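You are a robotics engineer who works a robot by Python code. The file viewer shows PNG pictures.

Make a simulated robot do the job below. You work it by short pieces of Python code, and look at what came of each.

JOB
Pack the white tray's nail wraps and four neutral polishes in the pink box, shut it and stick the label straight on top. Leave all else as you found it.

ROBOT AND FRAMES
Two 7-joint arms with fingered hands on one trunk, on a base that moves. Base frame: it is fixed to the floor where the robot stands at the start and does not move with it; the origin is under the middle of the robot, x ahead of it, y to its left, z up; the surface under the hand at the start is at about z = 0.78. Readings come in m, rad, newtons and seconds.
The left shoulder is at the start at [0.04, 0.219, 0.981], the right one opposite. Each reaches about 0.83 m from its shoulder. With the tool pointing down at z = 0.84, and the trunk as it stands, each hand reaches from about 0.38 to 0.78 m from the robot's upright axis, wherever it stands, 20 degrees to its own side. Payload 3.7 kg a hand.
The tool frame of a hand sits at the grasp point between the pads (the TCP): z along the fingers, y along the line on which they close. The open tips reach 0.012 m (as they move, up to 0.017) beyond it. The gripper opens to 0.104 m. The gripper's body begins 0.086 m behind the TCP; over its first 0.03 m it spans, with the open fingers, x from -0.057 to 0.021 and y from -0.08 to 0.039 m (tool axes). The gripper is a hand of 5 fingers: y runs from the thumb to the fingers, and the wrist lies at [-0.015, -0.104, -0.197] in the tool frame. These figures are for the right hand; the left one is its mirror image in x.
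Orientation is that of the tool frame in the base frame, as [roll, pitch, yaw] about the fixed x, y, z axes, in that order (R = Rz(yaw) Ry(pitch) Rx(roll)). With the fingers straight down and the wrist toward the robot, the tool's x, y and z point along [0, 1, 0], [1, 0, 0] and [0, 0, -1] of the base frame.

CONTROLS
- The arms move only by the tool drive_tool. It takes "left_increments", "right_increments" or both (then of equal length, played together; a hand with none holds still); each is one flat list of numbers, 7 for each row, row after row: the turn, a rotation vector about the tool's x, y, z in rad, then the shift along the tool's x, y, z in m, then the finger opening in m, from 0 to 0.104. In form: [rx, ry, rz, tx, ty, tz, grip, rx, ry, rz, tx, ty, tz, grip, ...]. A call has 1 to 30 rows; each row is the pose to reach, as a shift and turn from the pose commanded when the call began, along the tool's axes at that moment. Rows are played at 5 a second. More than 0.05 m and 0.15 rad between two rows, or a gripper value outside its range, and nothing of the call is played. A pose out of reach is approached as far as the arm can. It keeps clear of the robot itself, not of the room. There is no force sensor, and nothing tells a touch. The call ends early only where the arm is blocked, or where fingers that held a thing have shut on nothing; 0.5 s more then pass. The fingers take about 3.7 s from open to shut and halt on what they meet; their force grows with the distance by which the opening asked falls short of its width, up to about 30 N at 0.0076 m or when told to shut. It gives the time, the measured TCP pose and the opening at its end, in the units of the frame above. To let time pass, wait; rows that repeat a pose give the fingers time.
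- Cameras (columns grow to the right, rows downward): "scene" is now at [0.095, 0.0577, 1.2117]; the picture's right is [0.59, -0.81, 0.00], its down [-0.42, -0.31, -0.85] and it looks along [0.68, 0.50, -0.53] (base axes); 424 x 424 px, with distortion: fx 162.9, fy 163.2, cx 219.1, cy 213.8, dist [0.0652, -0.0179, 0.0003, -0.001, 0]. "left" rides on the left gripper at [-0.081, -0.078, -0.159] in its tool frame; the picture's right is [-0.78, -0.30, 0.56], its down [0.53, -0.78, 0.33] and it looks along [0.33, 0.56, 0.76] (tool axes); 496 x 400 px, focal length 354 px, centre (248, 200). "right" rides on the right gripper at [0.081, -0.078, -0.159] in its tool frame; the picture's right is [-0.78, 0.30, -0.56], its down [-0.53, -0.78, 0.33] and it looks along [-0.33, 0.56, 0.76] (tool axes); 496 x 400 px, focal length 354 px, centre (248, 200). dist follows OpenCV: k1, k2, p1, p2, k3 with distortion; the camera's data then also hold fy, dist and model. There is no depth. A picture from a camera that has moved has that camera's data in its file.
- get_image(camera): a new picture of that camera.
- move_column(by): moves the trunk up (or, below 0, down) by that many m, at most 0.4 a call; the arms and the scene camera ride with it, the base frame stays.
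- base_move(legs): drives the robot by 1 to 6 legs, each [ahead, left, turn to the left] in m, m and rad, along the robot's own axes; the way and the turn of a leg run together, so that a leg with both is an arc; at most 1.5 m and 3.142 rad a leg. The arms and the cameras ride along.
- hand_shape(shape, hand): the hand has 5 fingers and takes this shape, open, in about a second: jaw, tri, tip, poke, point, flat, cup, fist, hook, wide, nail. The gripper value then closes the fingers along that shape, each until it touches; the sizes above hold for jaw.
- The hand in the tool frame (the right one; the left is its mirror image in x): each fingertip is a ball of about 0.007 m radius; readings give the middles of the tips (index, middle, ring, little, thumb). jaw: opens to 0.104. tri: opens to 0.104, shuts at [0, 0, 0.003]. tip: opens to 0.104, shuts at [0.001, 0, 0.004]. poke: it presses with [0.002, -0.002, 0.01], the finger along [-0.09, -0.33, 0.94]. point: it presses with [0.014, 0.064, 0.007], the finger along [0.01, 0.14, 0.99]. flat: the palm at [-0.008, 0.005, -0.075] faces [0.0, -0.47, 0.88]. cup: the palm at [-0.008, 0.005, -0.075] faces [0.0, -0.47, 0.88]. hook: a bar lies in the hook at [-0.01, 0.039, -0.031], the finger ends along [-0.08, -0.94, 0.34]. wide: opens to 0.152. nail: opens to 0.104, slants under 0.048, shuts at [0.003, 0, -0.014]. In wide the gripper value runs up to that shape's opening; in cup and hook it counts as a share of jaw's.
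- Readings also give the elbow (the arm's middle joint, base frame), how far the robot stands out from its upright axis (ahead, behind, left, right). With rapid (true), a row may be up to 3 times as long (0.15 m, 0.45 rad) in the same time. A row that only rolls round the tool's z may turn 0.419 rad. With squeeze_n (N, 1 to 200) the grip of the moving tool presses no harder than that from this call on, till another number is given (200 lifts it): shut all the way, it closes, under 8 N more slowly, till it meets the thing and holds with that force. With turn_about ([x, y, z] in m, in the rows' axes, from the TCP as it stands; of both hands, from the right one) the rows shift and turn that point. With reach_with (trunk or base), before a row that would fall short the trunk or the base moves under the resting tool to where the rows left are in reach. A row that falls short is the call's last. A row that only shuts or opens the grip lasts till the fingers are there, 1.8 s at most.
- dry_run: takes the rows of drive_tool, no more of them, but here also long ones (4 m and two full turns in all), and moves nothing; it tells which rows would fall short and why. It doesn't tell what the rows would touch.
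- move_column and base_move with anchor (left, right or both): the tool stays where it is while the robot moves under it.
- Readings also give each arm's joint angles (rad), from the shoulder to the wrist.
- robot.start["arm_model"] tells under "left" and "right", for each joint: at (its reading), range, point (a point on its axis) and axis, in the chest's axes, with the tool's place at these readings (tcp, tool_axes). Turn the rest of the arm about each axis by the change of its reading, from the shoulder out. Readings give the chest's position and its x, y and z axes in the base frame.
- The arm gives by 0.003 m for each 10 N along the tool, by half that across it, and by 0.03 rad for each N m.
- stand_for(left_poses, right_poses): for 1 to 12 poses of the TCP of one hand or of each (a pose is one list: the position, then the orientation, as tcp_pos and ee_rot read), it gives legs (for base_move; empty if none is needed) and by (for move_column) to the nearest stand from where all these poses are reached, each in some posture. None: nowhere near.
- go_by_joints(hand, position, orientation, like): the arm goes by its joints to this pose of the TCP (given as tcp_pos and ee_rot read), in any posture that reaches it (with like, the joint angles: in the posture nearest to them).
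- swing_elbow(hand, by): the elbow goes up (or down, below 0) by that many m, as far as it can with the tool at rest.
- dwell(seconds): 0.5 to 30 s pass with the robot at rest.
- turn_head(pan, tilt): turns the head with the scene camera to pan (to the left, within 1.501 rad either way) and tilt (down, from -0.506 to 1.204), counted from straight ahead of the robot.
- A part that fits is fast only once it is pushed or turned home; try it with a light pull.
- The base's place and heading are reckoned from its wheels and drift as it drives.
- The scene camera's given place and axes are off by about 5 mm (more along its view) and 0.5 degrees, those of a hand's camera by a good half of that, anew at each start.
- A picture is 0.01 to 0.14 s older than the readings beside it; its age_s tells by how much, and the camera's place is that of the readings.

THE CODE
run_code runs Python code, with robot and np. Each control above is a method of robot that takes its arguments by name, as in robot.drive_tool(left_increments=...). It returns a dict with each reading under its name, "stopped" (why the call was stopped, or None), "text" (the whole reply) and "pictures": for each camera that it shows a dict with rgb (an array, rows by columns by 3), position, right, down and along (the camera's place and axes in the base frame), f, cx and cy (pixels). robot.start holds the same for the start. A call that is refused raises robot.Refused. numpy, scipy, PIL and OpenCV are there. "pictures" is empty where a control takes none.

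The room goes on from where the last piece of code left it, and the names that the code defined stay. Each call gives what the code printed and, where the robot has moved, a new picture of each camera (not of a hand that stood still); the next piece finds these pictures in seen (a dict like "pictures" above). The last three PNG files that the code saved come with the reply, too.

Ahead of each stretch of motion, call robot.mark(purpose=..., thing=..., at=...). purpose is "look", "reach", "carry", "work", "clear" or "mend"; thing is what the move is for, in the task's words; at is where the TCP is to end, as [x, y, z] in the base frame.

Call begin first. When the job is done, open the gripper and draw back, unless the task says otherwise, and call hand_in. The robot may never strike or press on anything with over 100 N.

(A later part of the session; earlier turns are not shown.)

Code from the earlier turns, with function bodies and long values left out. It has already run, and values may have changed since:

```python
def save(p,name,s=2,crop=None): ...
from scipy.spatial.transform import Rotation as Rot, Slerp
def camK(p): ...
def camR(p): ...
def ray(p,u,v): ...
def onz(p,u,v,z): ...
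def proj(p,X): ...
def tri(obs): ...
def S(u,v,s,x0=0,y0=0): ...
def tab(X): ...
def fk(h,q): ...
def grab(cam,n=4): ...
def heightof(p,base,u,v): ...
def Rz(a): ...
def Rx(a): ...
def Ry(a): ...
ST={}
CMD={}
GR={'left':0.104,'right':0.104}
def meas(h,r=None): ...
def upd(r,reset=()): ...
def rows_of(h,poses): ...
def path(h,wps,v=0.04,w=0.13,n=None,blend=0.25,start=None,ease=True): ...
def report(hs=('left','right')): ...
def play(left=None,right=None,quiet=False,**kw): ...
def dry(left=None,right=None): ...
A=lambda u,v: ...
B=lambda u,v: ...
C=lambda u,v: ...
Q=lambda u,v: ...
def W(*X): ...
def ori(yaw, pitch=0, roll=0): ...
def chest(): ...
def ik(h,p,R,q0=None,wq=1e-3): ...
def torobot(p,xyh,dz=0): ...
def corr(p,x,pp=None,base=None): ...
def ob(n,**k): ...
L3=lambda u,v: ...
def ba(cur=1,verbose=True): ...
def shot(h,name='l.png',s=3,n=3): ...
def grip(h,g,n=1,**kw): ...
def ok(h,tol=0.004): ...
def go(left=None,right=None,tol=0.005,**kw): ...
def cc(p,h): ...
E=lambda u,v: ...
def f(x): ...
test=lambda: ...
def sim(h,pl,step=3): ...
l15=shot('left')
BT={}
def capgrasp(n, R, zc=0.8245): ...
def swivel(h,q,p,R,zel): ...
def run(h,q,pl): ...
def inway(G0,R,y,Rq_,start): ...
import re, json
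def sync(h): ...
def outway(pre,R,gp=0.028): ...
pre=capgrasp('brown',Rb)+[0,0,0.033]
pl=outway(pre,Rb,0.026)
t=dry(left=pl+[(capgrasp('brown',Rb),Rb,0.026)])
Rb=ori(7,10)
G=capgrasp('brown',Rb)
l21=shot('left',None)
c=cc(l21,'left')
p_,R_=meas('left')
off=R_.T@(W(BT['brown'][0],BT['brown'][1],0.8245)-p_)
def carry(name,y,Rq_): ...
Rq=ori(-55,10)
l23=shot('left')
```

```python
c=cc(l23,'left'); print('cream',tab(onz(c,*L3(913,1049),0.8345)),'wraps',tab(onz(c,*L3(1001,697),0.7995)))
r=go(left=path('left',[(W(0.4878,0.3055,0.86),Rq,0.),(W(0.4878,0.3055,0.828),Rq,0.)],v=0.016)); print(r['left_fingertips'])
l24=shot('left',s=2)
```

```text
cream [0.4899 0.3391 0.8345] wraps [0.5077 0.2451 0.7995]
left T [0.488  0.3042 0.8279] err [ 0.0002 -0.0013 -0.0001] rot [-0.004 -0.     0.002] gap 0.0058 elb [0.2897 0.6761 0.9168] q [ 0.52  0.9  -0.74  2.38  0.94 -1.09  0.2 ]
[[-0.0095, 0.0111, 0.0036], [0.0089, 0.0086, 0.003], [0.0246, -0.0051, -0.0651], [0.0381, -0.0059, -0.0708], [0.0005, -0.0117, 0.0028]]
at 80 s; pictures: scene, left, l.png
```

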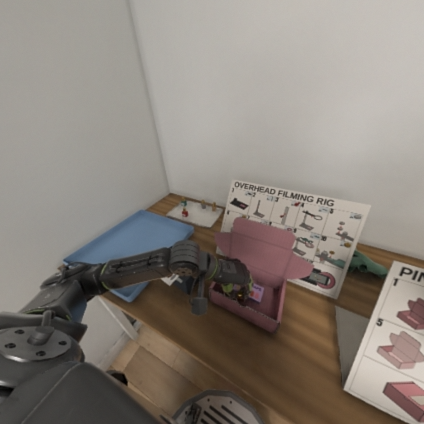

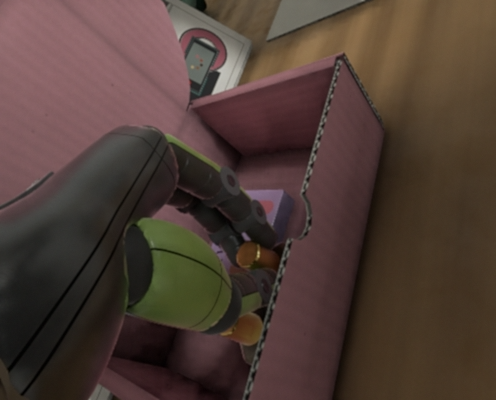

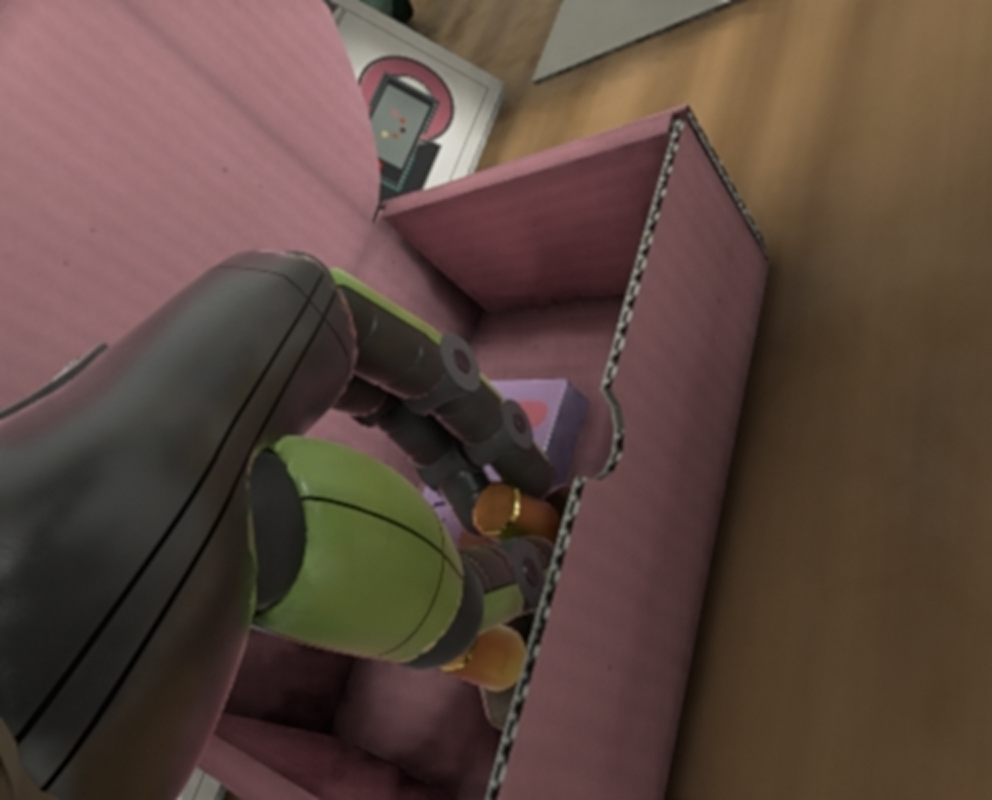

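```python
print('wall',tab(onz(cc(l15,'left'),*L3(1000,352),0.7815)))
def outway(pre,R,gp=0.028,rel=0.024):
    p,Rn=CMD['left']; y=tab(p)[1]
    st=(p,Rn,rel); sl=Slerp([0,1],Rot.from_matrix([Rn,R]))
    a=path('left',[(p+[0,0,0.06],Rn,rel),(W(0.497,max(y+0.1,0.39),0.905),sl(0.2).as_matrix(),gp),(W(0.535,0.52,0.905),sl(0.45).as_matrix(),gp),(W(0.68,0.60,0.90),sl(0.8).as_matrix(),gp),(pre+W(-0.06,0.0,0.03),R,gp),(pre,R,gp)],v=0.038,w=0.125,start=st)
    return [st]+a
BT['grey']=np.array([0.8915,0.6578,0.8345])
Rg=ori(17,17)
pre=capgrasp('grey',Rg)+[0,0,0.033]
pl=outway(pre,Rg,0.028); sim('left',pl+[(capgrasp('grey',Rg),Rg,0)],3)
t=dry(left=pl+[(capgrasp('grey',Rg),Rg,0.028)])
if 'fall short' not in t:
    robot.mark(purpose="clear", thing="the brown polish", at=list(pl[0][0]))
    play(left=pl[:1],quiet=True)
    robot.mark(purpose="reach", thing="the grey polish", at=list(capgrasp('grey',Rg)))
    r=go(left=pl[1:])
    l25=shot('left'); c=cc(l25,'left'); print({n:((proj(c,W(BT[n]))[0]+.5)*3-.5).round() for n in ('grey','tan','red','teal')})
    p25=grab('scene'); save(p25,'s.png',7,(145,195,335,345))
```

```text
wall [0.9527 0.6677 0.7815]
[0.488 0.306 0.828] [ 0.52  0.91 -0.74  2.38  0.94 -1.09  0.2 ] 0.0 elb [0.289 0.674 0.919] wr [0.421 0.426 1.004] cam [0.362 0.345 0.971]
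[0.49  0.324 0.89 ] [ 0.65  0.96 -0.63  2.44  1.1  -1.2   0.28] 0.0 elb [0.303 0.686 0.949] wr [0.417 0.442 1.066] cam [0.361 0.358 1.032]
[0.506 0.432 0.905] [ 0.47  1.47 -0.49  2.45  1.19 -0.82  0.4 ] 0.0 elb [0.208 0.748 1.064] wr [0.399 0.526 1.077] cam [0.37  0.429 1.043]
[0.555 0.525 0.904] [ 0.46  1.66 -0.58  2.28  1.1  -0.62  0.58] 0.0 elb [0.181 0.751 1.116] wr [0.42  0.586 1.072] cam [0.421 0.485 1.039]
[0.649 0.582 0.901] [ 0.61  1.32 -0.56  1.98  0.91 -0.93  0.62] 0.0 elb [0.24  0.738 1.028] wr [0.498 0.603 1.064] cam [0.528 0.505 1.033]
[0.75  0.627 0.896] [ 0.85  1.   -0.64  1.56  0.72 -1.03  0.57] 0.0 elb [0.321 0.693 0.984] wr [0.595 0.615 1.056] cam [0.646 0.526 1.026]
[0.853 0.657 0.879] [ 1.11  0.68 -0.71  0.93  0.6  -0.88  0.43] 0.0 elb [0.408 0.621 0.992] wr [0.698 0.625 1.037] cam [0.761 0.544 1.009]
[0.89  0.657 0.828] [ 1.23  0.47 -0.72  0.42  0.64 -0.62  0.23] 0.0 elb [0.449 0.564 1.007] wr [0.735 0.625 0.986] cam [0.798 0.544 0.957]
every row is in reach
left fingertips at the last pose, as now bent (base frame): [[0.735, 0.837, 0.828], [0.724, 0.852, 0.828], [0.687, 0.849, 0.889], [0.679, 0.858, 0.894], [0.711, 0.834, 0.822]]
left T [0.8903 0.6566 0.8605] err [ 0.0003 -0.0004 -0.0007] rot [-0.001  0.003  0.001] gap 0.0265 elb [0.4443 0.5713 1.0043] q [ 1.22  0.49 -0.58  0.55  0.52 -0.75  0.24]
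{'grey': array([839., 838.]), 'tan': array([1187.,  736.]), 'red': array([ 537., 1517.]), 'teal': array([ 436., 1030.])}
at 87 s; pictures: scene, left, l.png, s.png
```

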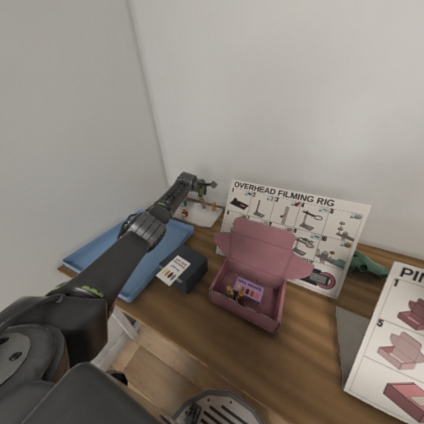

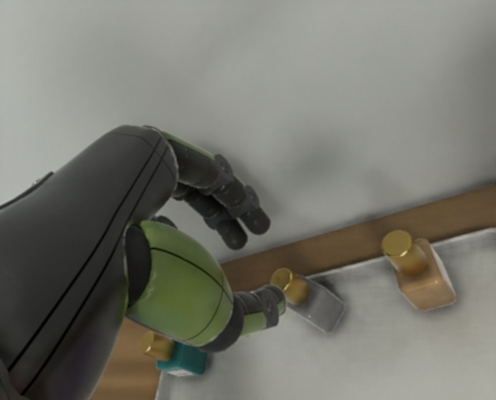

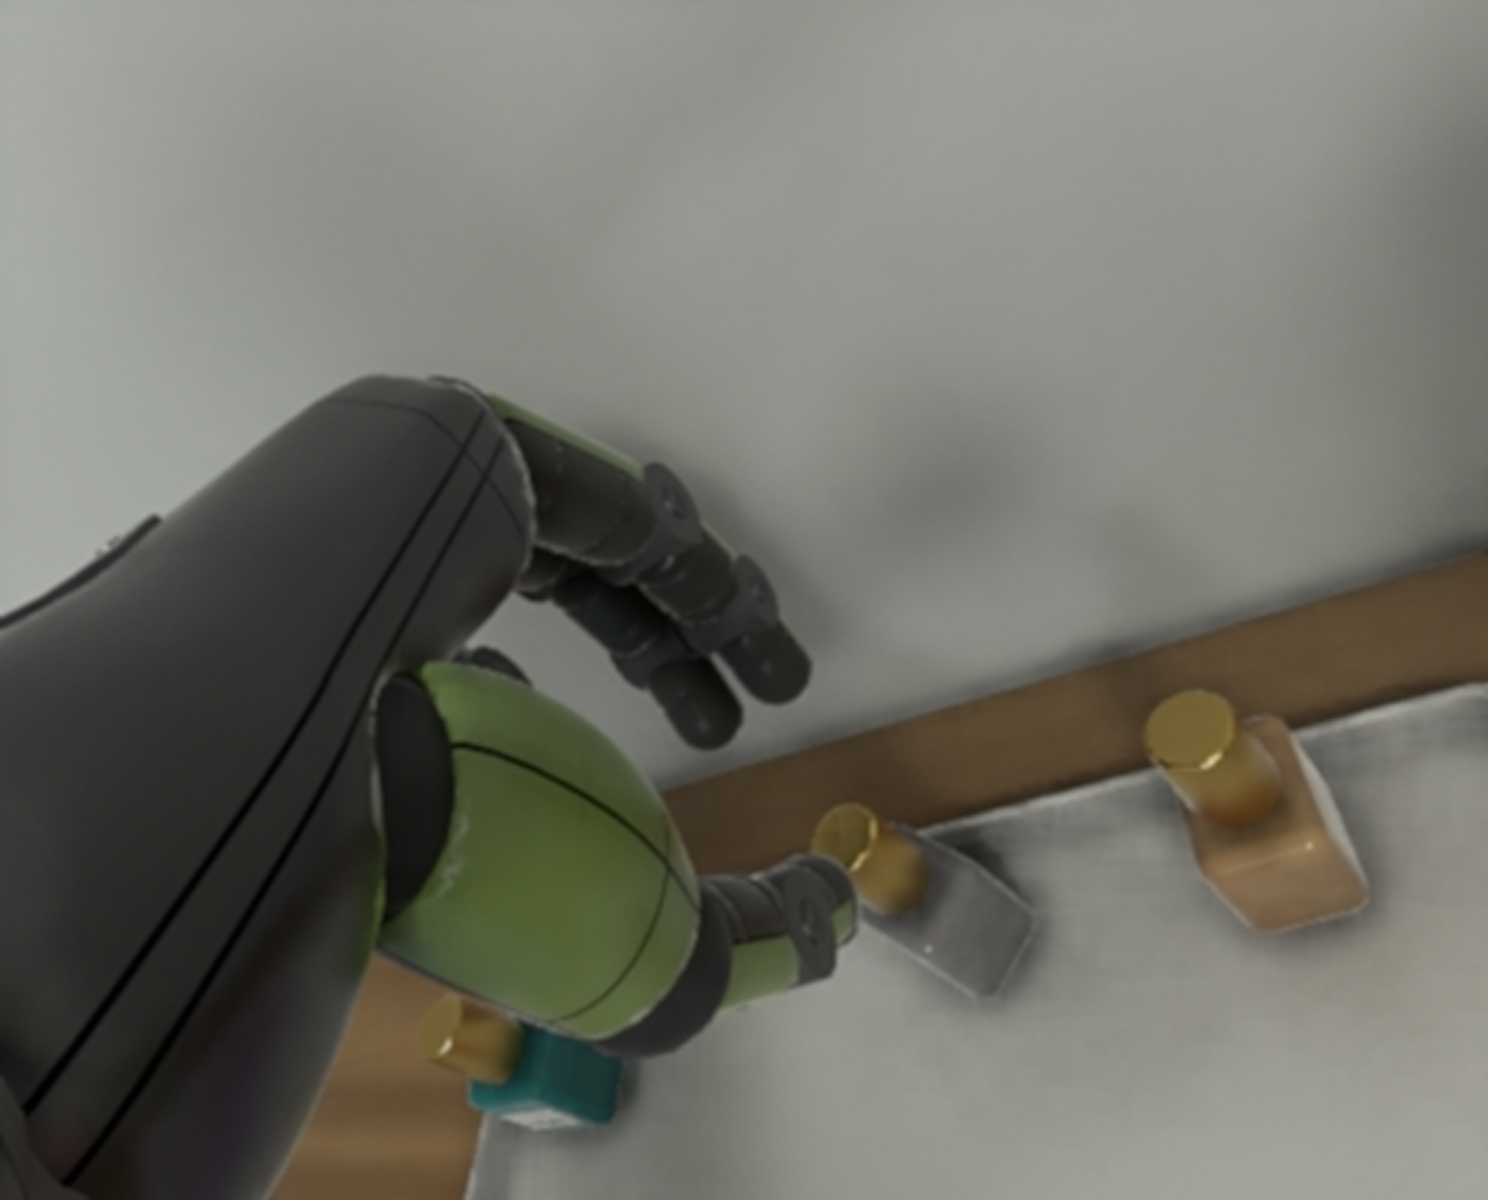

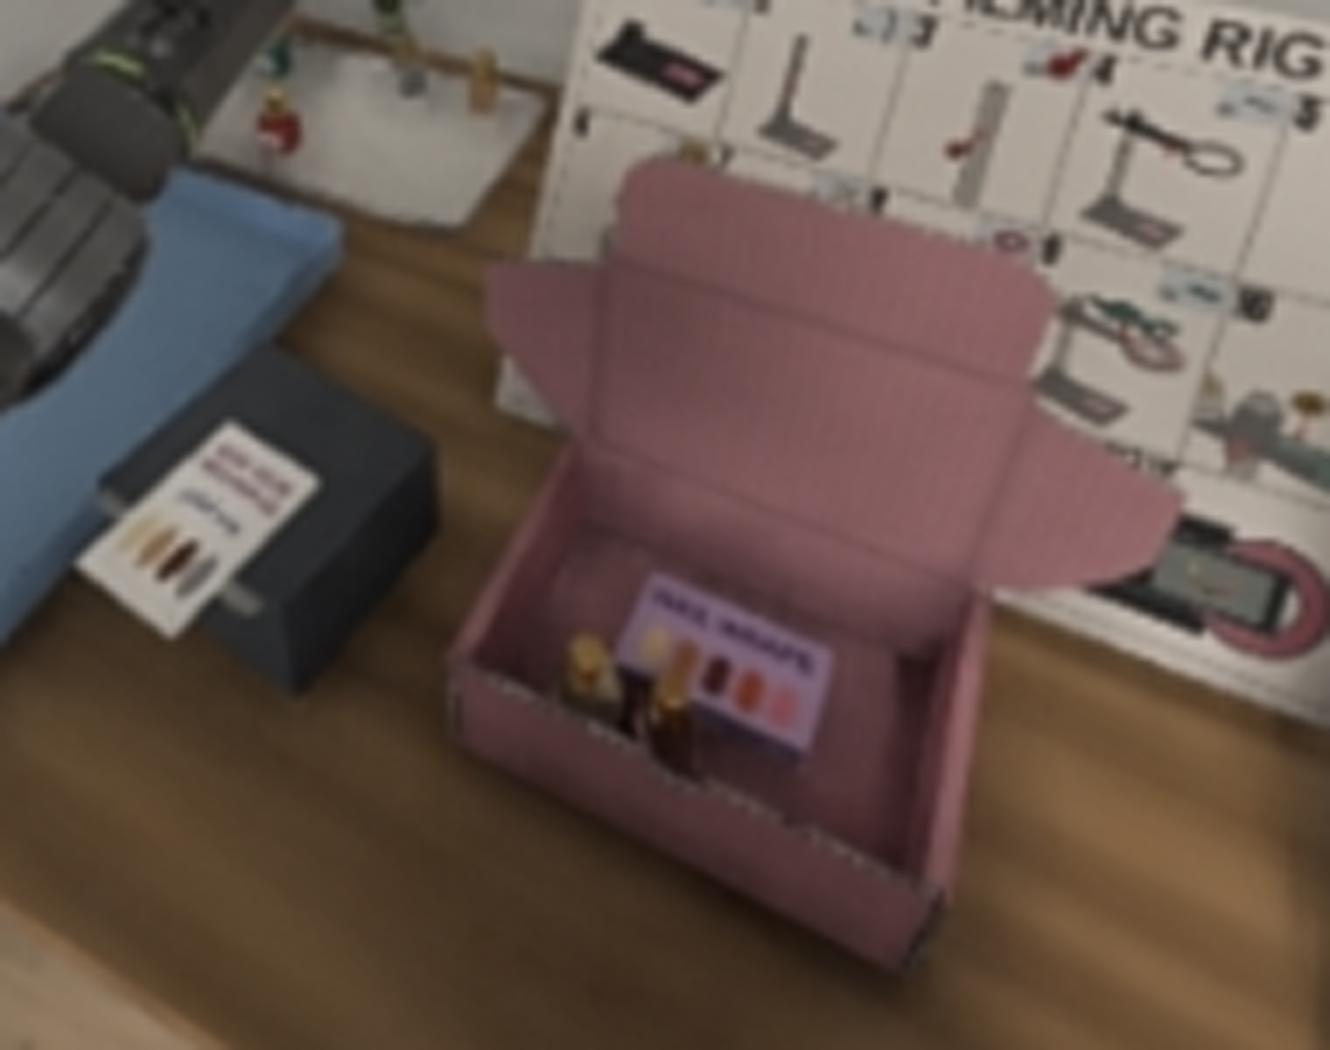

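```python
BT['grey']=tab(onz(c,*L3(846,836),0.8345)); BT['tan']=tab(onz(c,*L3(1190,730),0.8345)); print(BT['grey'],BT['tan'])
def pick(n,R,zc=0.8255,gp=0.028):
    G=capgrasp(n,R,zc)-R@np.array([0,0.0012,0])
    robot.mark(purpose="reach", thing="the %s polish"%n, at=list(G))
    r=go(left=path('left',[(G+[0,0,0.02],R,gp),(G,R,gp)],v=0.013),tol=0.003)
    a=shot('left',None); save(a,'a.png',5,(170,150,370,350))
    print((proj(cc(a,'left'),W(BT[n]))[0]+.5-[170,150])*5-.5)
    p_,R_=meas('left'); off=R_.T@(W(BT[n][0],BT[n][1],zc)-p_); print('cap in tool',off)
    if abs(off[0])<0.0025 and abs(off[1]-0.0017)<0.004:
        r=grip('left',0.0,1,squeeze_n=8); print(r['left_fingertips'])
        b=shot('left',None); save(b,'b.png',5,(170,150,370,350))
Rg=ori(17,16); pick('grey',Rg)
```

```text
[0.8916 0.6562 0.8345] [0.8956 0.5896 0.8345]
left T [0.8884 0.6528 0.8281] err [-0.0007 -0.0023 -0.0008] rot [ 0.005 -0.006  0.002] gap 0.0265 elb [0.449  0.564  0.9977] q [ 1.19  0.46 -0.58  0.49  0.52 -0.68  0.23]
[369.7725 498.8184]
cap in tool [0.0023 0.0032 0.0037]
left T [0.8899 0.6548 0.8294] err [ 0.0008 -0.0003  0.0005] rot [ 0.002 -0.004  0.   ] gap 0.0106 elb [0.4457 0.5648 0.9997] q [ 1.19  0.46 -0.57  0.49  0.52 -0.68  0.23]
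[[-0.0077, 0.0078, 0.0028], [0.0084, 0.0135, 0.0044], [0.0242, -0.0076, -0.0609], [0.0367, -0.0079, -0.0663], [-0.0003, -0.0135, 0.0015]]
at 90 s; pictures: scene, left, a.png, b.png
```

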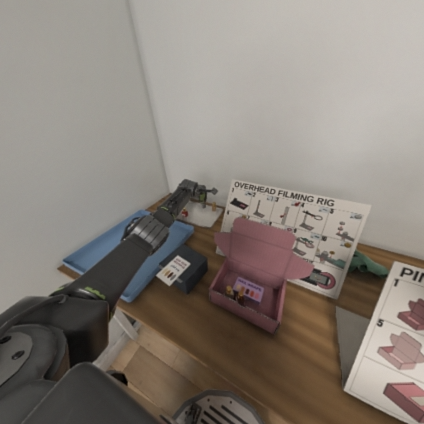

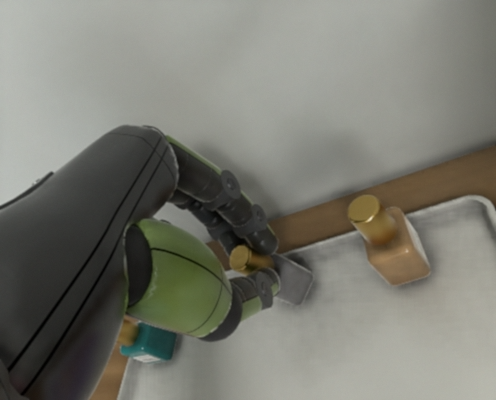

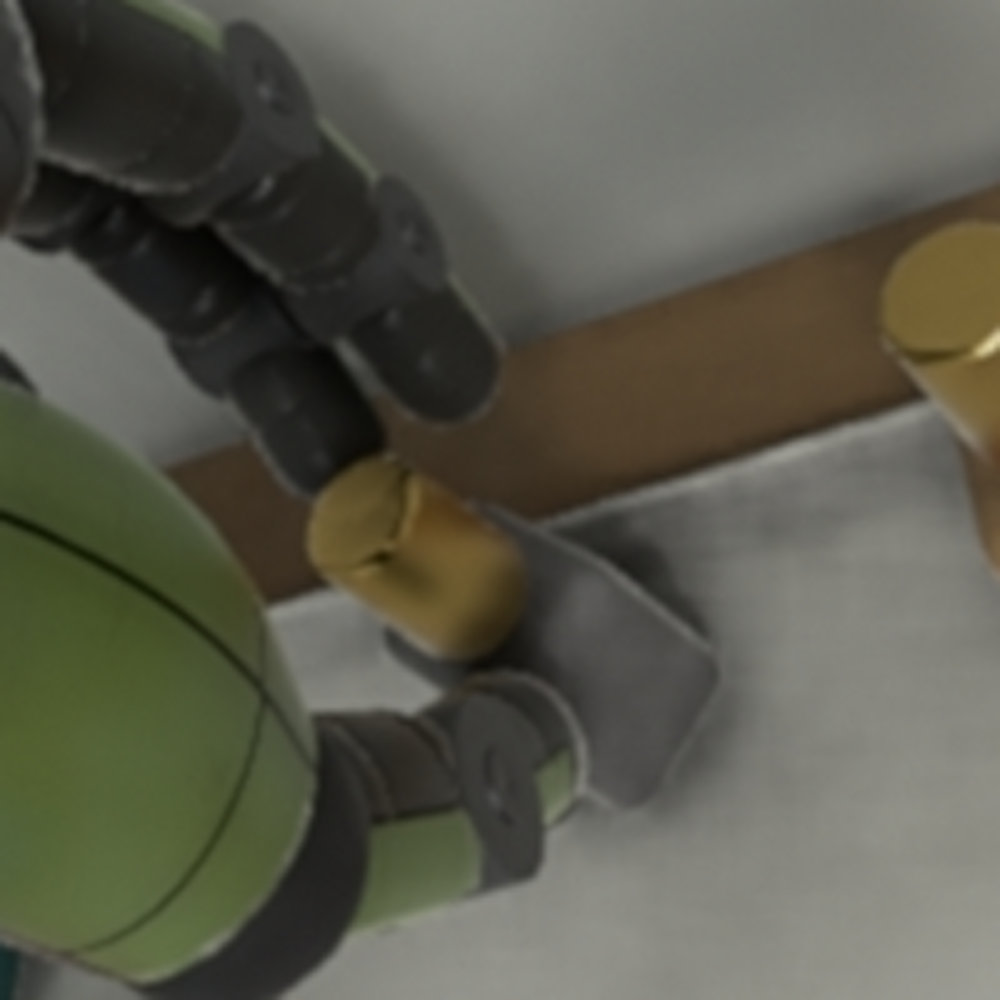

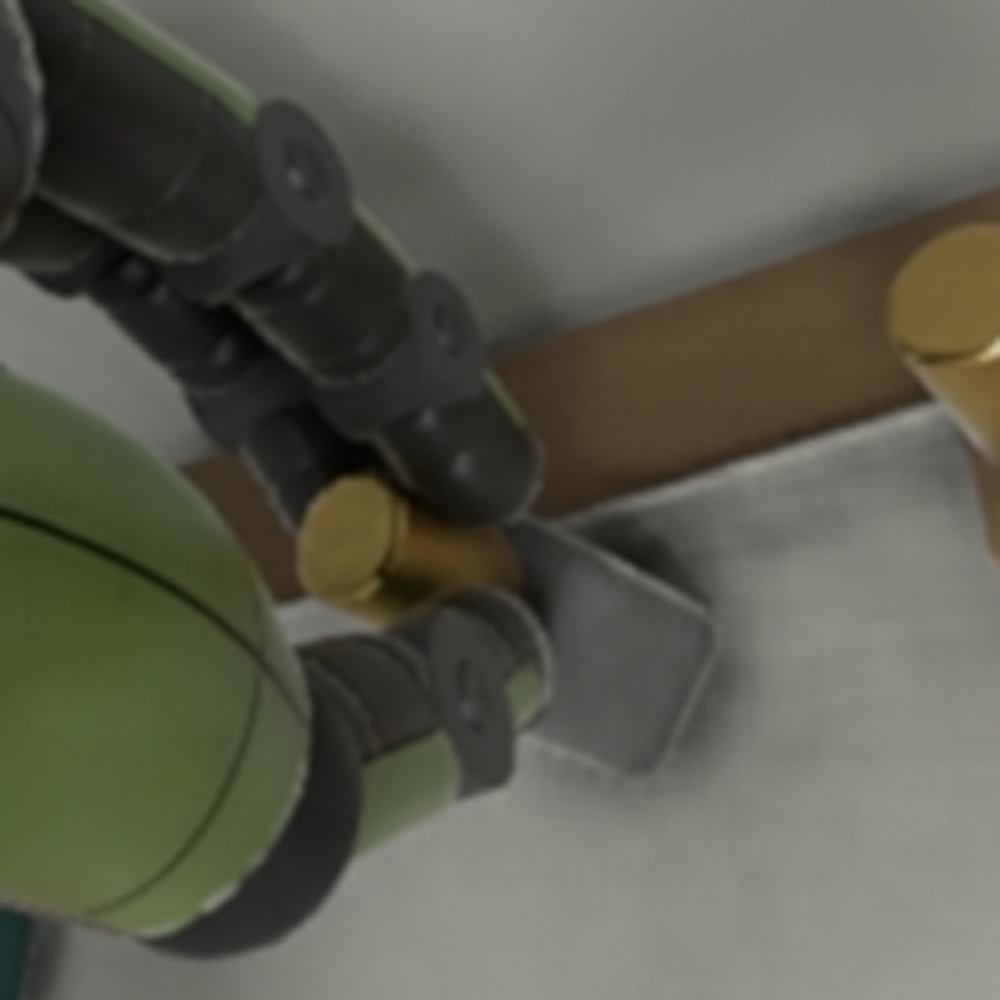

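```python
Rq=ori(-55,10)
carry("the grey polish",0.271,Rq)
l26=shot('left'); save(l26,'b.png',5,(170,150,370,350))
```

```text
left T [0.4907 0.2703 0.9011] err [ 0.0007 -0.0007  0.0011] rot [-0.001  0.003  0.001] gap 0.0076 elb [0.3574 0.6329 0.922 ] q [ 0.78  0.72 -0.74  2.41  1.01 -1.37  0.36]
[[-0.0094, 0.0075, 0.0043], [0.0089, 0.0122, 0.0031], [0.0252, -0.0039, -0.0662], [0.0366, -0.0056, -0.0717], [0.0001, -0.0126, 0.0031]]
at 96 s; pictures: scene, left, l.png, b.png
```

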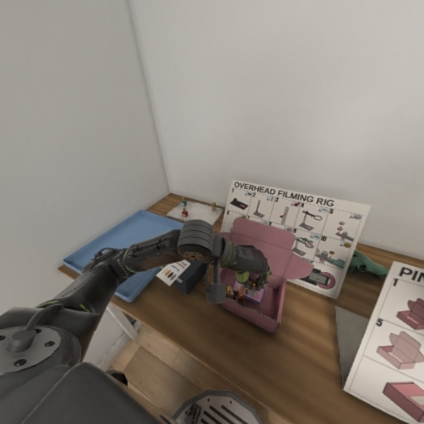

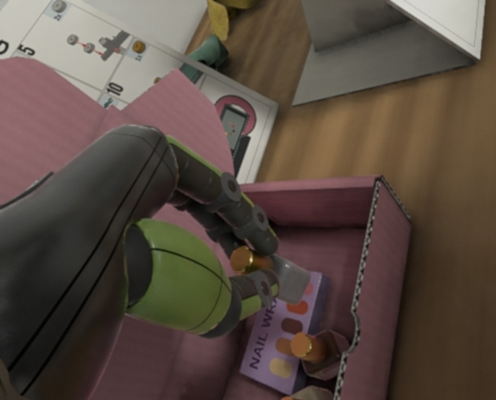

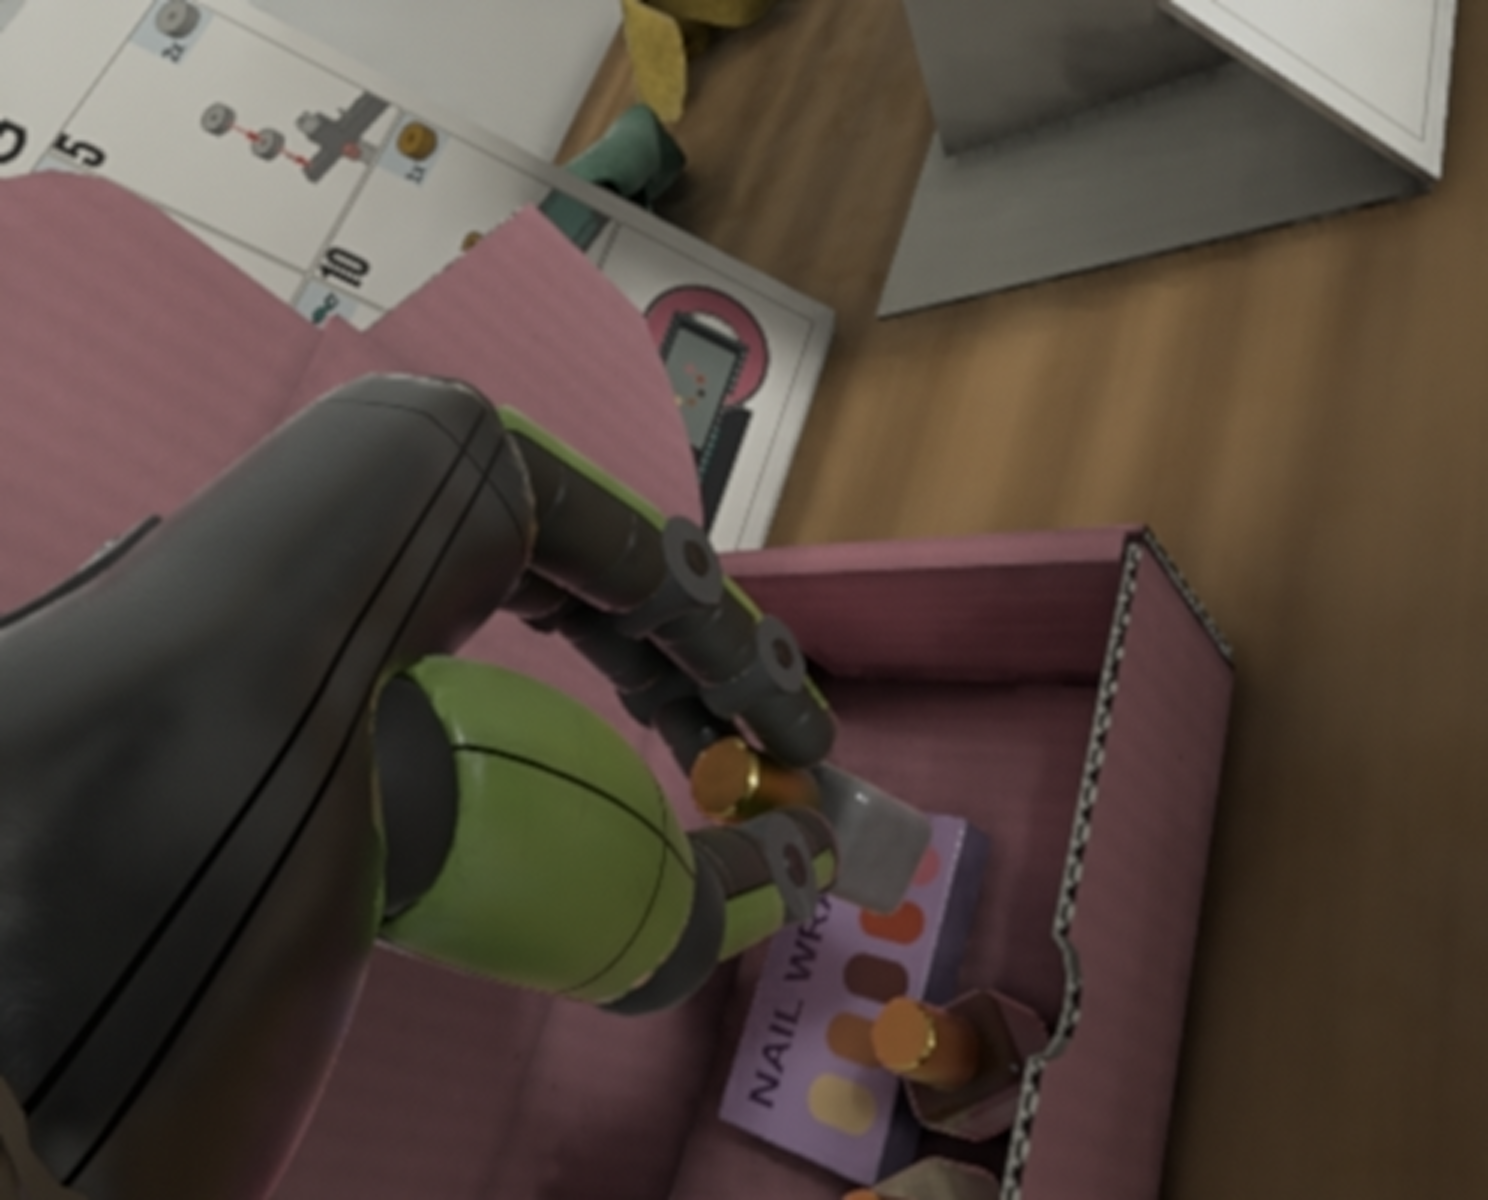

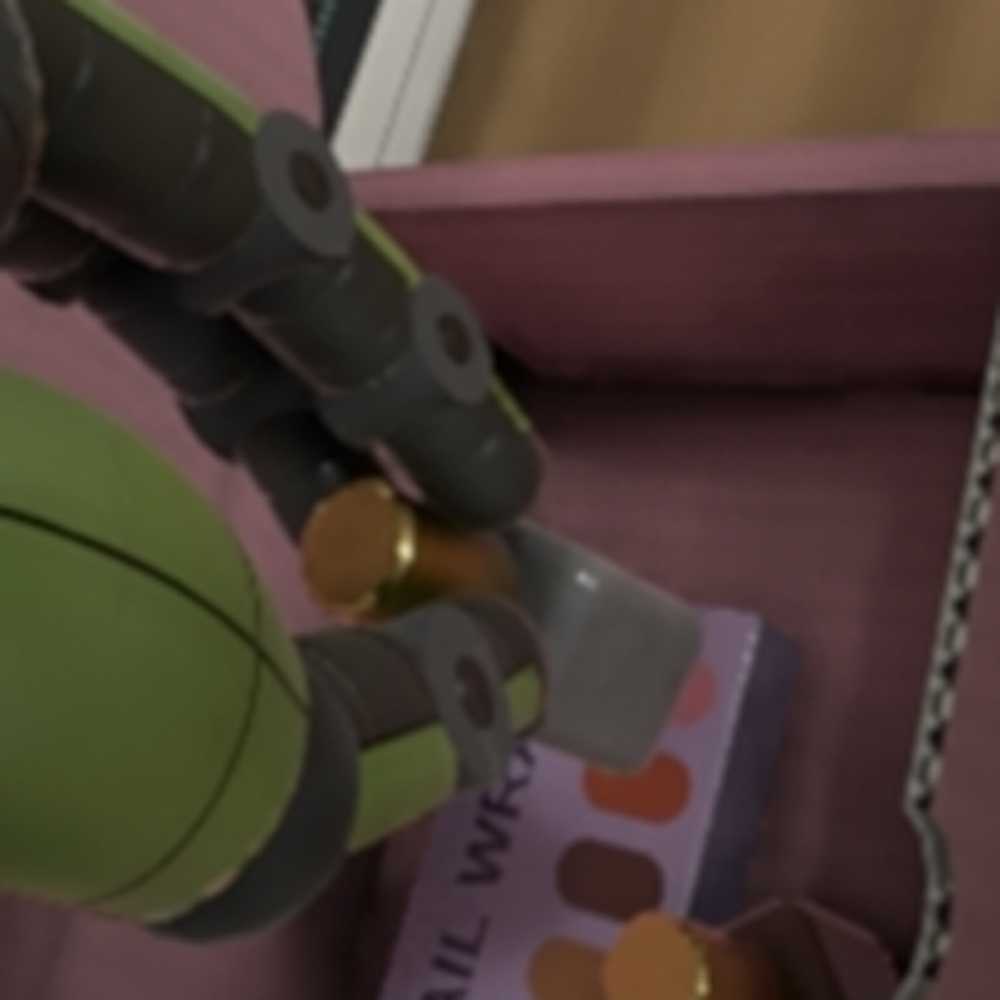

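```python
c=cc(l26,'left'); F5=lambda u,v:S(u,v,5,170,150); p_=tab(meas('left')[0])
top=tab(onz(c,*F5(352,547),p_[2]+0.0055)); a=tab(onz(c,*F5(703,632),p_[2]-0.043)); b=tab(onz(c,*F5(632,775),p_[2]-0.043))
nn=np.array([(b-a)[1],-(b-a)[0],0]); nn/=np.linalg.norm(nn); foot=(a+b)/2+0.0125*nn
print('top',top-p_,'foot',foot-p_,nn,np.linalg.norm(a-b),'brown',tab(onz(c,*L3(903,1036),0.8345)))
d=foot-p_
tx,ty=0.4905-d[0],0.2695-d[1]; print(tx,ty)
if abs(d[0])<0.008 and abs(d[1])<0.008 and np.linalg.norm((top-foot)[:2])<0.009:
    r=upd(robot.swing_elbow(hand='left',by=0.05)); report(('left',))
    r=go(left=path('left',[(W(tx,ty,0.86),Rq,0.),(W(tx,ty,0.829),Rq,0.)],v=0.016)); print(r['left_fingertips'])
    l27=shot('left',s=2)
```

```text
top [0.0025 0.0026 0.0055] foot [ 0.0035 -0.0003 -0.043 ] [ 0.9646 -0.2638  0.    ] 0.018816252762639808 brown [0.4897 0.3021 0.8345]
0.4870319853182313 0.26983858621180173
left T [0.4908 0.2705 0.9013] err [ 0.0008 -0.0005  0.0013] rot [-0.001  0.003  0.001] gap 0.0076 elb [0.3642 0.6592 0.9719] q [ 0.95  0.83 -0.94  2.41  1.04 -1.22  0.46]
left T [0.4868 0.2698 0.828 ] err [-0.0002 -0.0001 -0.001 ] rot [-0.001  0.003  0.001] gap 0.008 elb [0.3321 0.6632 0.9365] q [ 0.76  0.86 -1.03  2.37  0.83 -1.07  0.4 ]
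[[-0.0081, 0.0067, 0.0029], [0.0089, 0.0122, 0.0031], [0.0252, -0.0039, -0.0662], [0.0366, -0.0056, -0.0717], [0.0001, -0.0126, 0.0031]]
at 99 s; pictures: scene, left, l.png
```

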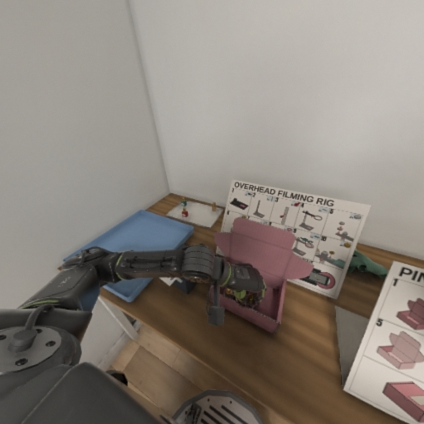

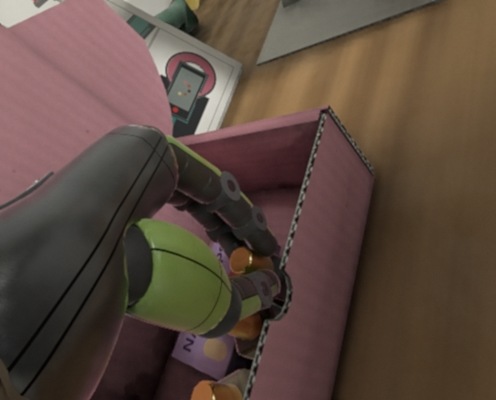

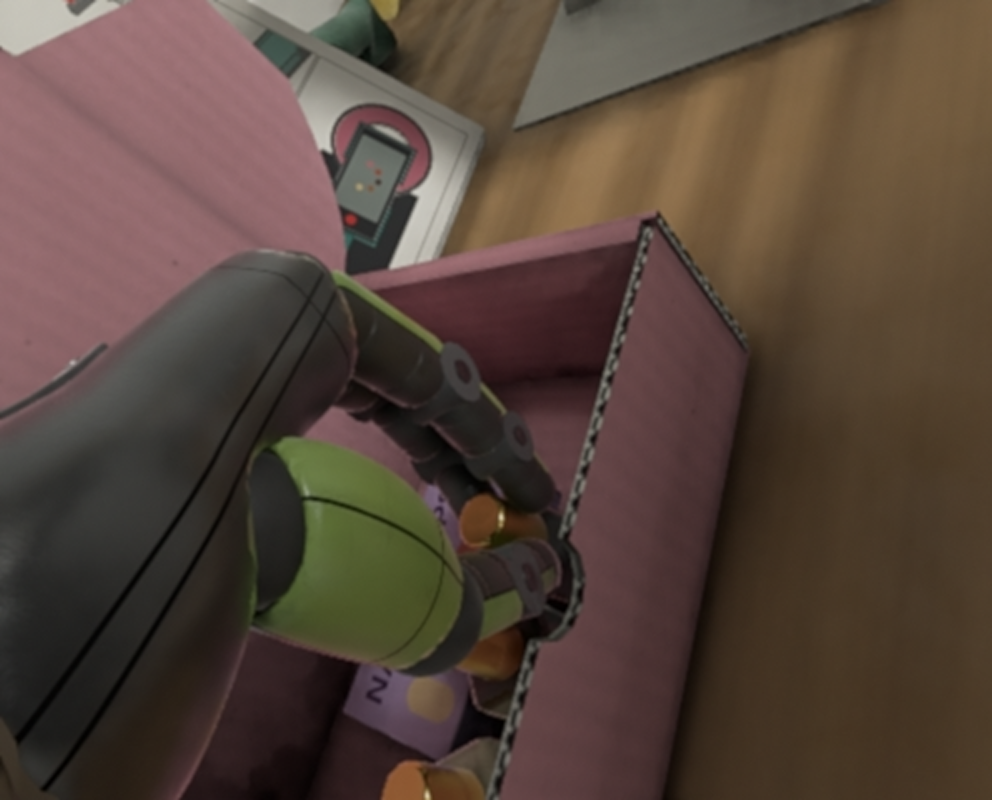

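```python
Rn_=ori(-3,16)
pre=capgrasp('tan',Rn_)+[0,0,0.033]
p,Rn=CMD['left']; st=(p,Rn,0.024); sl=Slerp([0,1],Rot.from_matrix([Rn,Rn_]))
pl=[st]+path('left',[(p+[0,0,0.06],Rn,0.024),(W(0.497,0.39,0.905),sl(0.2).as_matrix(),0.028),(W(0.535,0.51,0.905),sl(0.45).as_matrix(),0.028),(W(0.68,0.60,0.90),sl(0.8).as_matrix(),0.028),(pre+W(-0.06,0.015,0.03),Rn_,0.028),(pre,Rn_,0.028)],v=0.038,w=0.125,start=st)
sim('left',pl+[(capgrasp('tan',Rn_),Rn_,0)],2)
t=dry(left=pl+[(capgrasp('tan',Rn_),Rn_,0.028)])
if 'fall short' not in t:
    robot.mark(purpose="clear", thing="the grey polish", at=list(pl[0][0]))
    play(left=pl[:1],quiet=True)
    robot.mark(purpose="reach", thing="the tan polish", at=list(capgrasp('tan',Rn_)))
    r=go(left=pl[1:])
    l28=shot('left'); c=cc(l28,'left'); print({n:((proj(c,W(BT[n]))[0]+.5)*3-.5).round() for n in ('tan','red','teal')})
    p28=grab('scene'); save(p28,'s.png',7,(145,195,335,345))
```

```text
[0.487 0.27  0.829] [ 0.75  0.87 -1.03  2.37  0.83 -1.05  0.4 ] 0.0 elb [0.331 0.663 0.94 ] wr [0.421 0.391 1.005] cam [0.361 0.309 0.972]
[0.487 0.271 0.868] [ 0.85  0.86 -0.98  2.41  0.94 -1.14  0.43] 0.0 elb [0.346 0.662 0.957] wr [0.421 0.392 1.044] cam [0.361 0.31  1.011]
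[0.491 0.322 0.896] [ 0.86  1.06 -0.87  2.46  1.09 -1.08  0.42] 0.0 elb [0.31  0.702 0.993] wr [0.414 0.438 1.071] cam [0.361 0.352 1.038]
[0.501 0.394 0.903] [ 0.8   1.37 -0.81  2.44  1.22 -0.87  0.34] 0.0 elb [0.241 0.74  1.047] wr [0.409 0.501 1.076] cam [0.367 0.409 1.043]
[0.521 0.464 0.905] [ 0.76  1.59 -0.83  2.35  1.35 -0.66  0.23] 0.0 elb [0.191 0.75  1.095] wr [0.414 0.56  1.076] cam [0.384 0.463 1.043]
[0.559 0.521 0.904] [ 0.75  1.61 -0.84  2.19  1.41 -0.61  0.16] 0.0 elb [0.185 0.75  1.101] wr [0.438 0.603 1.073] cam [0.421 0.502 1.04 ]
[0.618 0.562 0.902] [ 0.79  1.48 -0.82  1.98  1.35 -0.69  0.19] 0.0 elb [0.216 0.747 1.071] wr [0.484 0.628 1.069] cam [0.482 0.526 1.037]
[0.683 0.59  0.899] [ 0.87  1.29 -0.82  1.74  1.24 -0.78  0.2 ] 0.0 elb [0.262 0.733 1.037] wr [0.54  0.641 1.064] cam [0.551 0.539 1.033]
[0.753 0.602 0.896] [ 1.    1.07 -0.84  1.47  1.13 -0.84  0.18] 0.0 elb [0.321 0.702 1.013] wr [0.604 0.639 1.058] cam [0.625 0.539 1.028]
[0.825 0.603 0.89 ] [ 1.13  0.83 -0.88  1.11  1.06 -0.83  0.12] 0.0 elb [0.383 0.655 1.008] wr [0.672 0.628 1.051] cam [0.702 0.53  1.021]
[0.883 0.592 0.867] [ 1.25  0.58 -0.89  0.66  1.11 -0.72 -0.12] 0.0 elb [0.437 0.591 1.017] wr [0.729 0.615 1.028] cam [0.76  0.517 0.998]
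[0.894 0.589 0.828] [ 1.25  0.46 -0.84  0.41  1.19 -0.63 -0.31] 0.0 elb [0.453 0.559 1.014] wr [0.74  0.612 0.989] cam [0.771 0.515 0.96 ]
every row is in reach
left fingertips at the last pose, as now bent (base frame): [[0.748, 0.768, 0.827], [0.75, 0.785, 0.829], [0.713, 0.795, 0.891], [0.708, 0.806, 0.895], [0.728, 0.772, 0.822]]
left T [0.8947 0.588  0.8606] err [ 0.0007 -0.0013 -0.0006] rot [ 0.004 -0.002  0.001] gap 0.0278 elb [0.4471 0.5711 1.0165] q [ 1.26  0.5  -0.8   0.55  1.06 -0.72 -0.19]
{'tan': array([833., 841.]), 'red': array([ 371., 1838.]), 'teal': array([ 218., 1353.])}
at 105 s; pictures: scene, left, l.png, s.png
```

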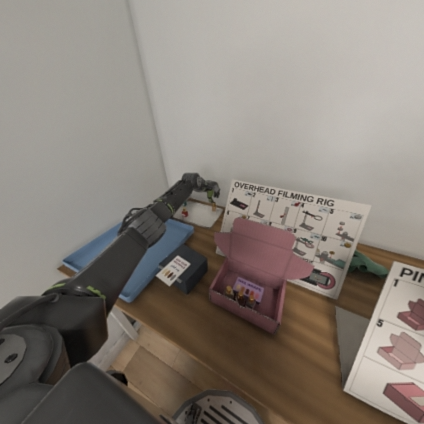

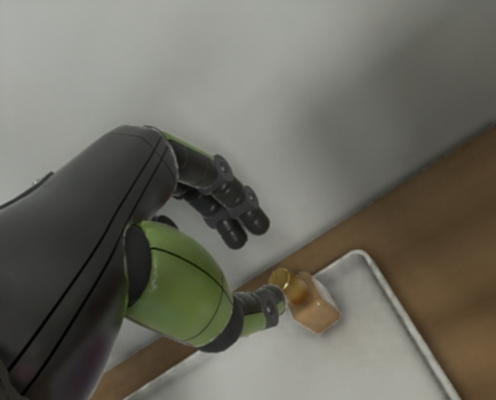

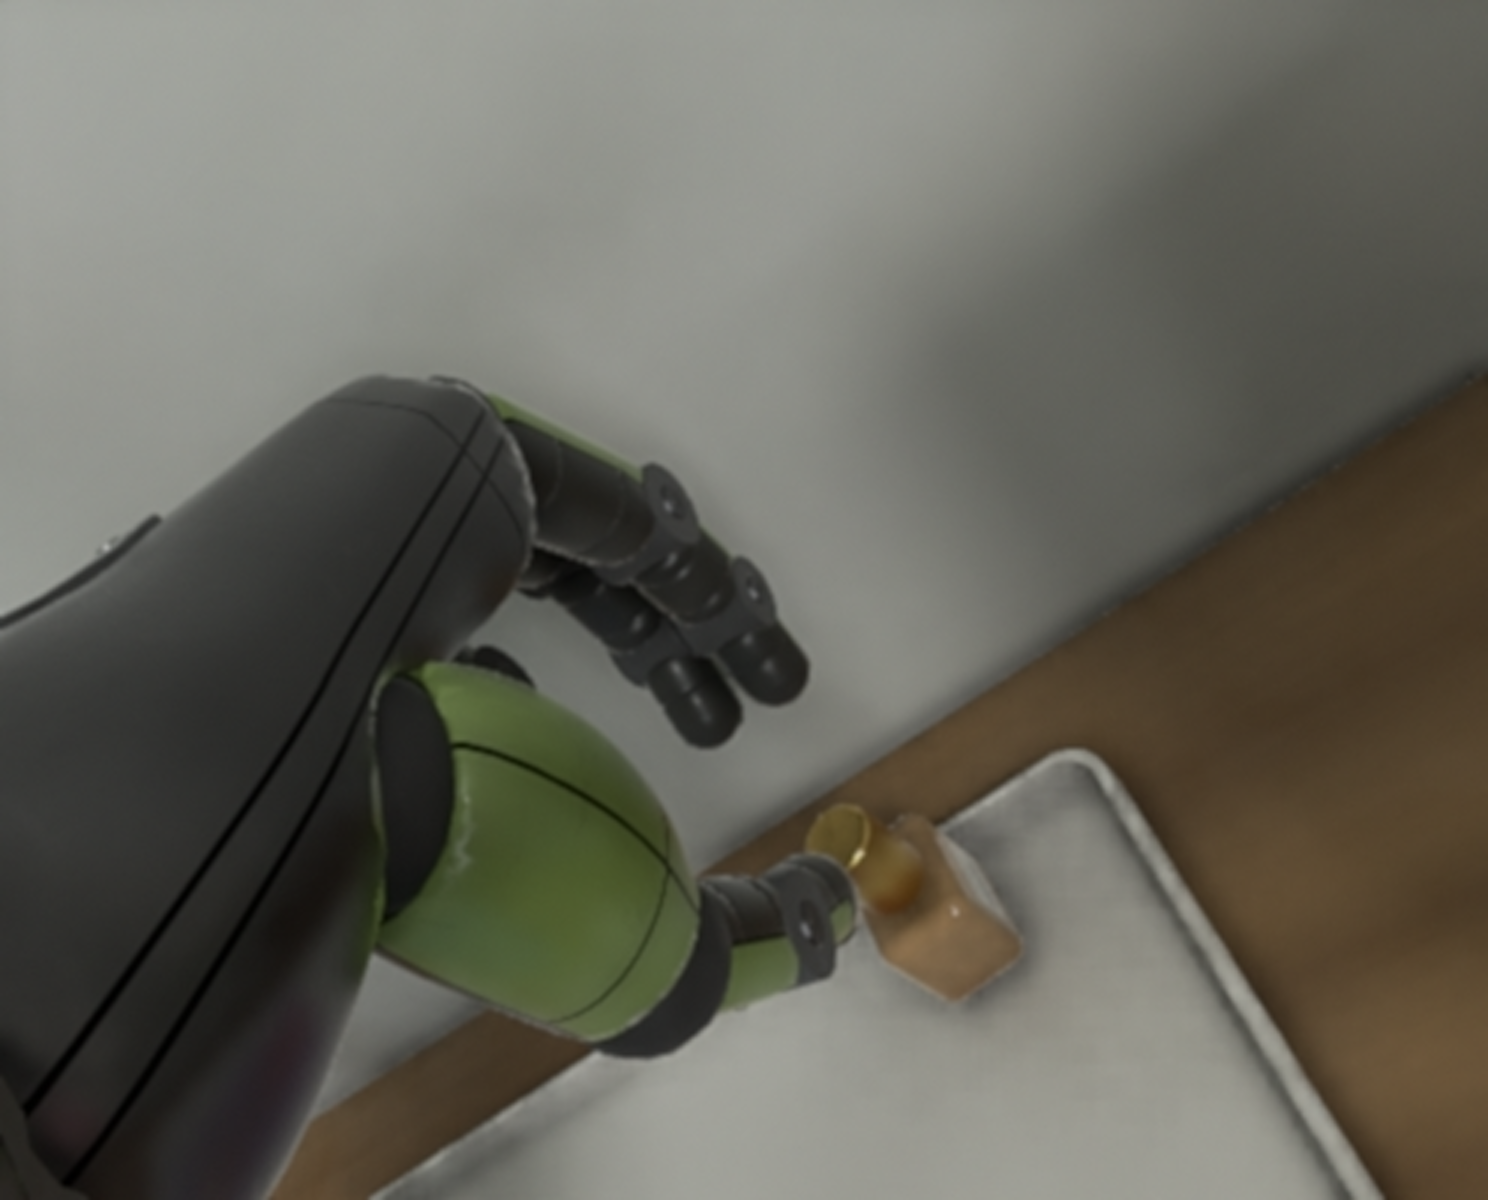

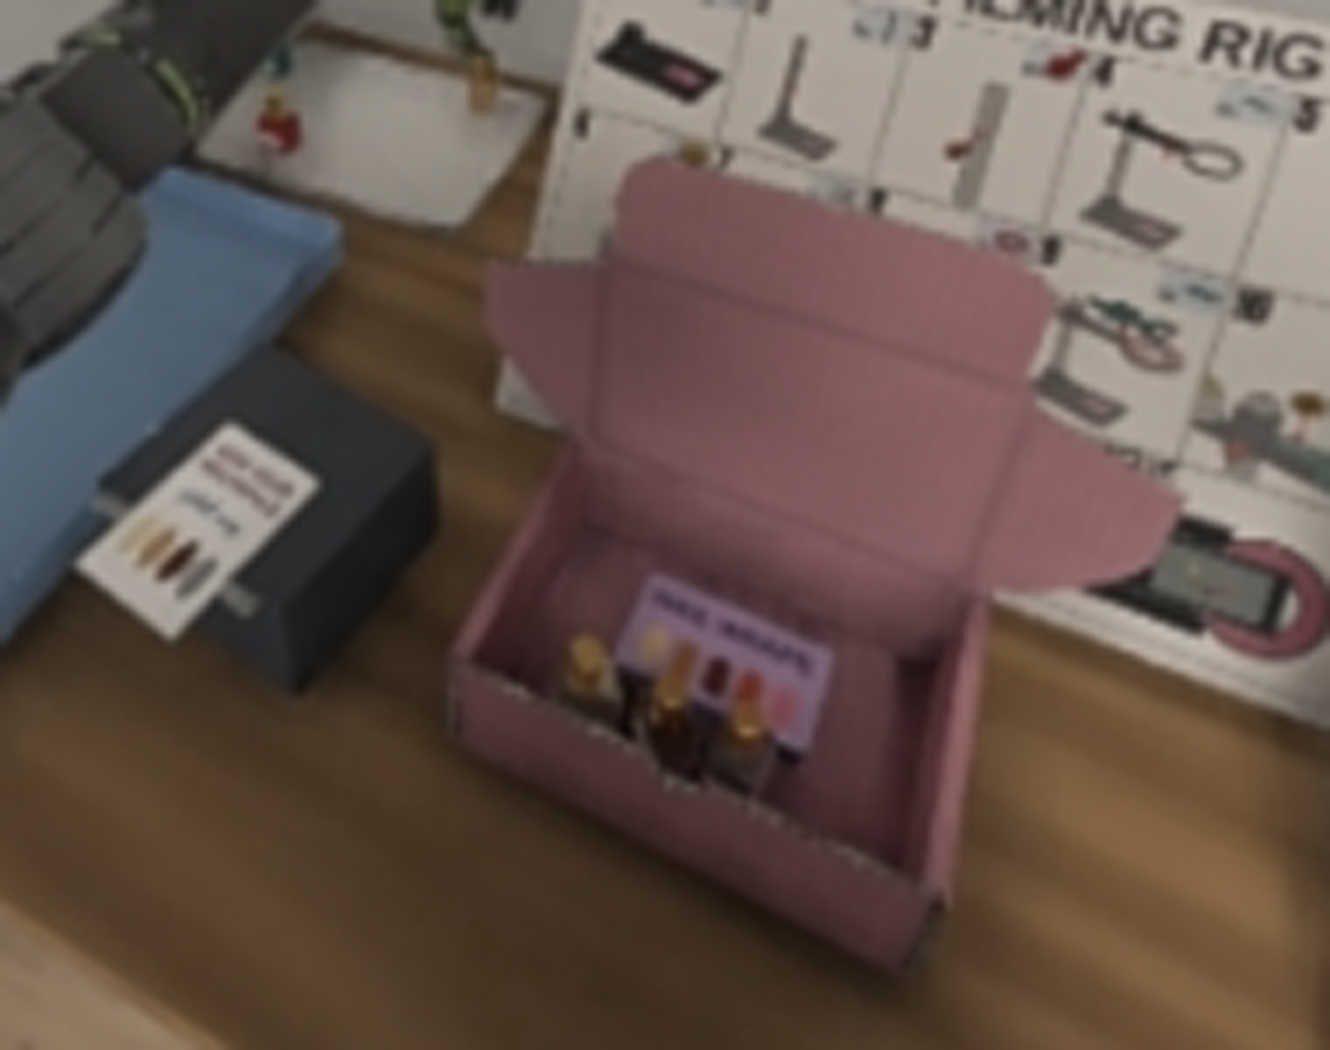

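```python
BT['tan']=tab(onz(c,*L3(838,835),0.8345))+[0,0.0015,0]; print(BT['tan'])
pick('tan',Rn_)
```

```text
[0.8963 0.5898 0.8345]
left T [0.8936 0.5882 0.83  ] err [ 0.0001 -0.0014  0.0011] rot [ 0.002 -0.002 -0.   ] gap 0.0278 elb [0.4479 0.5671 1.0068] q [ 1.22  0.48 -0.78  0.48  1.08 -0.65 -0.26]
[373.0663 517.4076]
cap in tool [0.0017 0.0012 0.005 ]
left T [0.8936 0.5884 0.8296] err [ 0.0001 -0.0012  0.0007] rot [ 0.002 -0.002 -0.   ] gap 0.0111 elb [0.4479 0.5671 1.0068] q [ 1.22  0.48 -0.78  0.48  1.08 -0.65 -0.26]
[[-0.0086, 0.0132, 0.0039], [0.0094, 0.0117, 0.0024], [0.0245, -0.0071, -0.0592], [0.0359, -0.0074, -0.066], [-0.0003, -0.0106, 0.0025]]
at 108 s; pictures: scene, left, a.png, b.png
```

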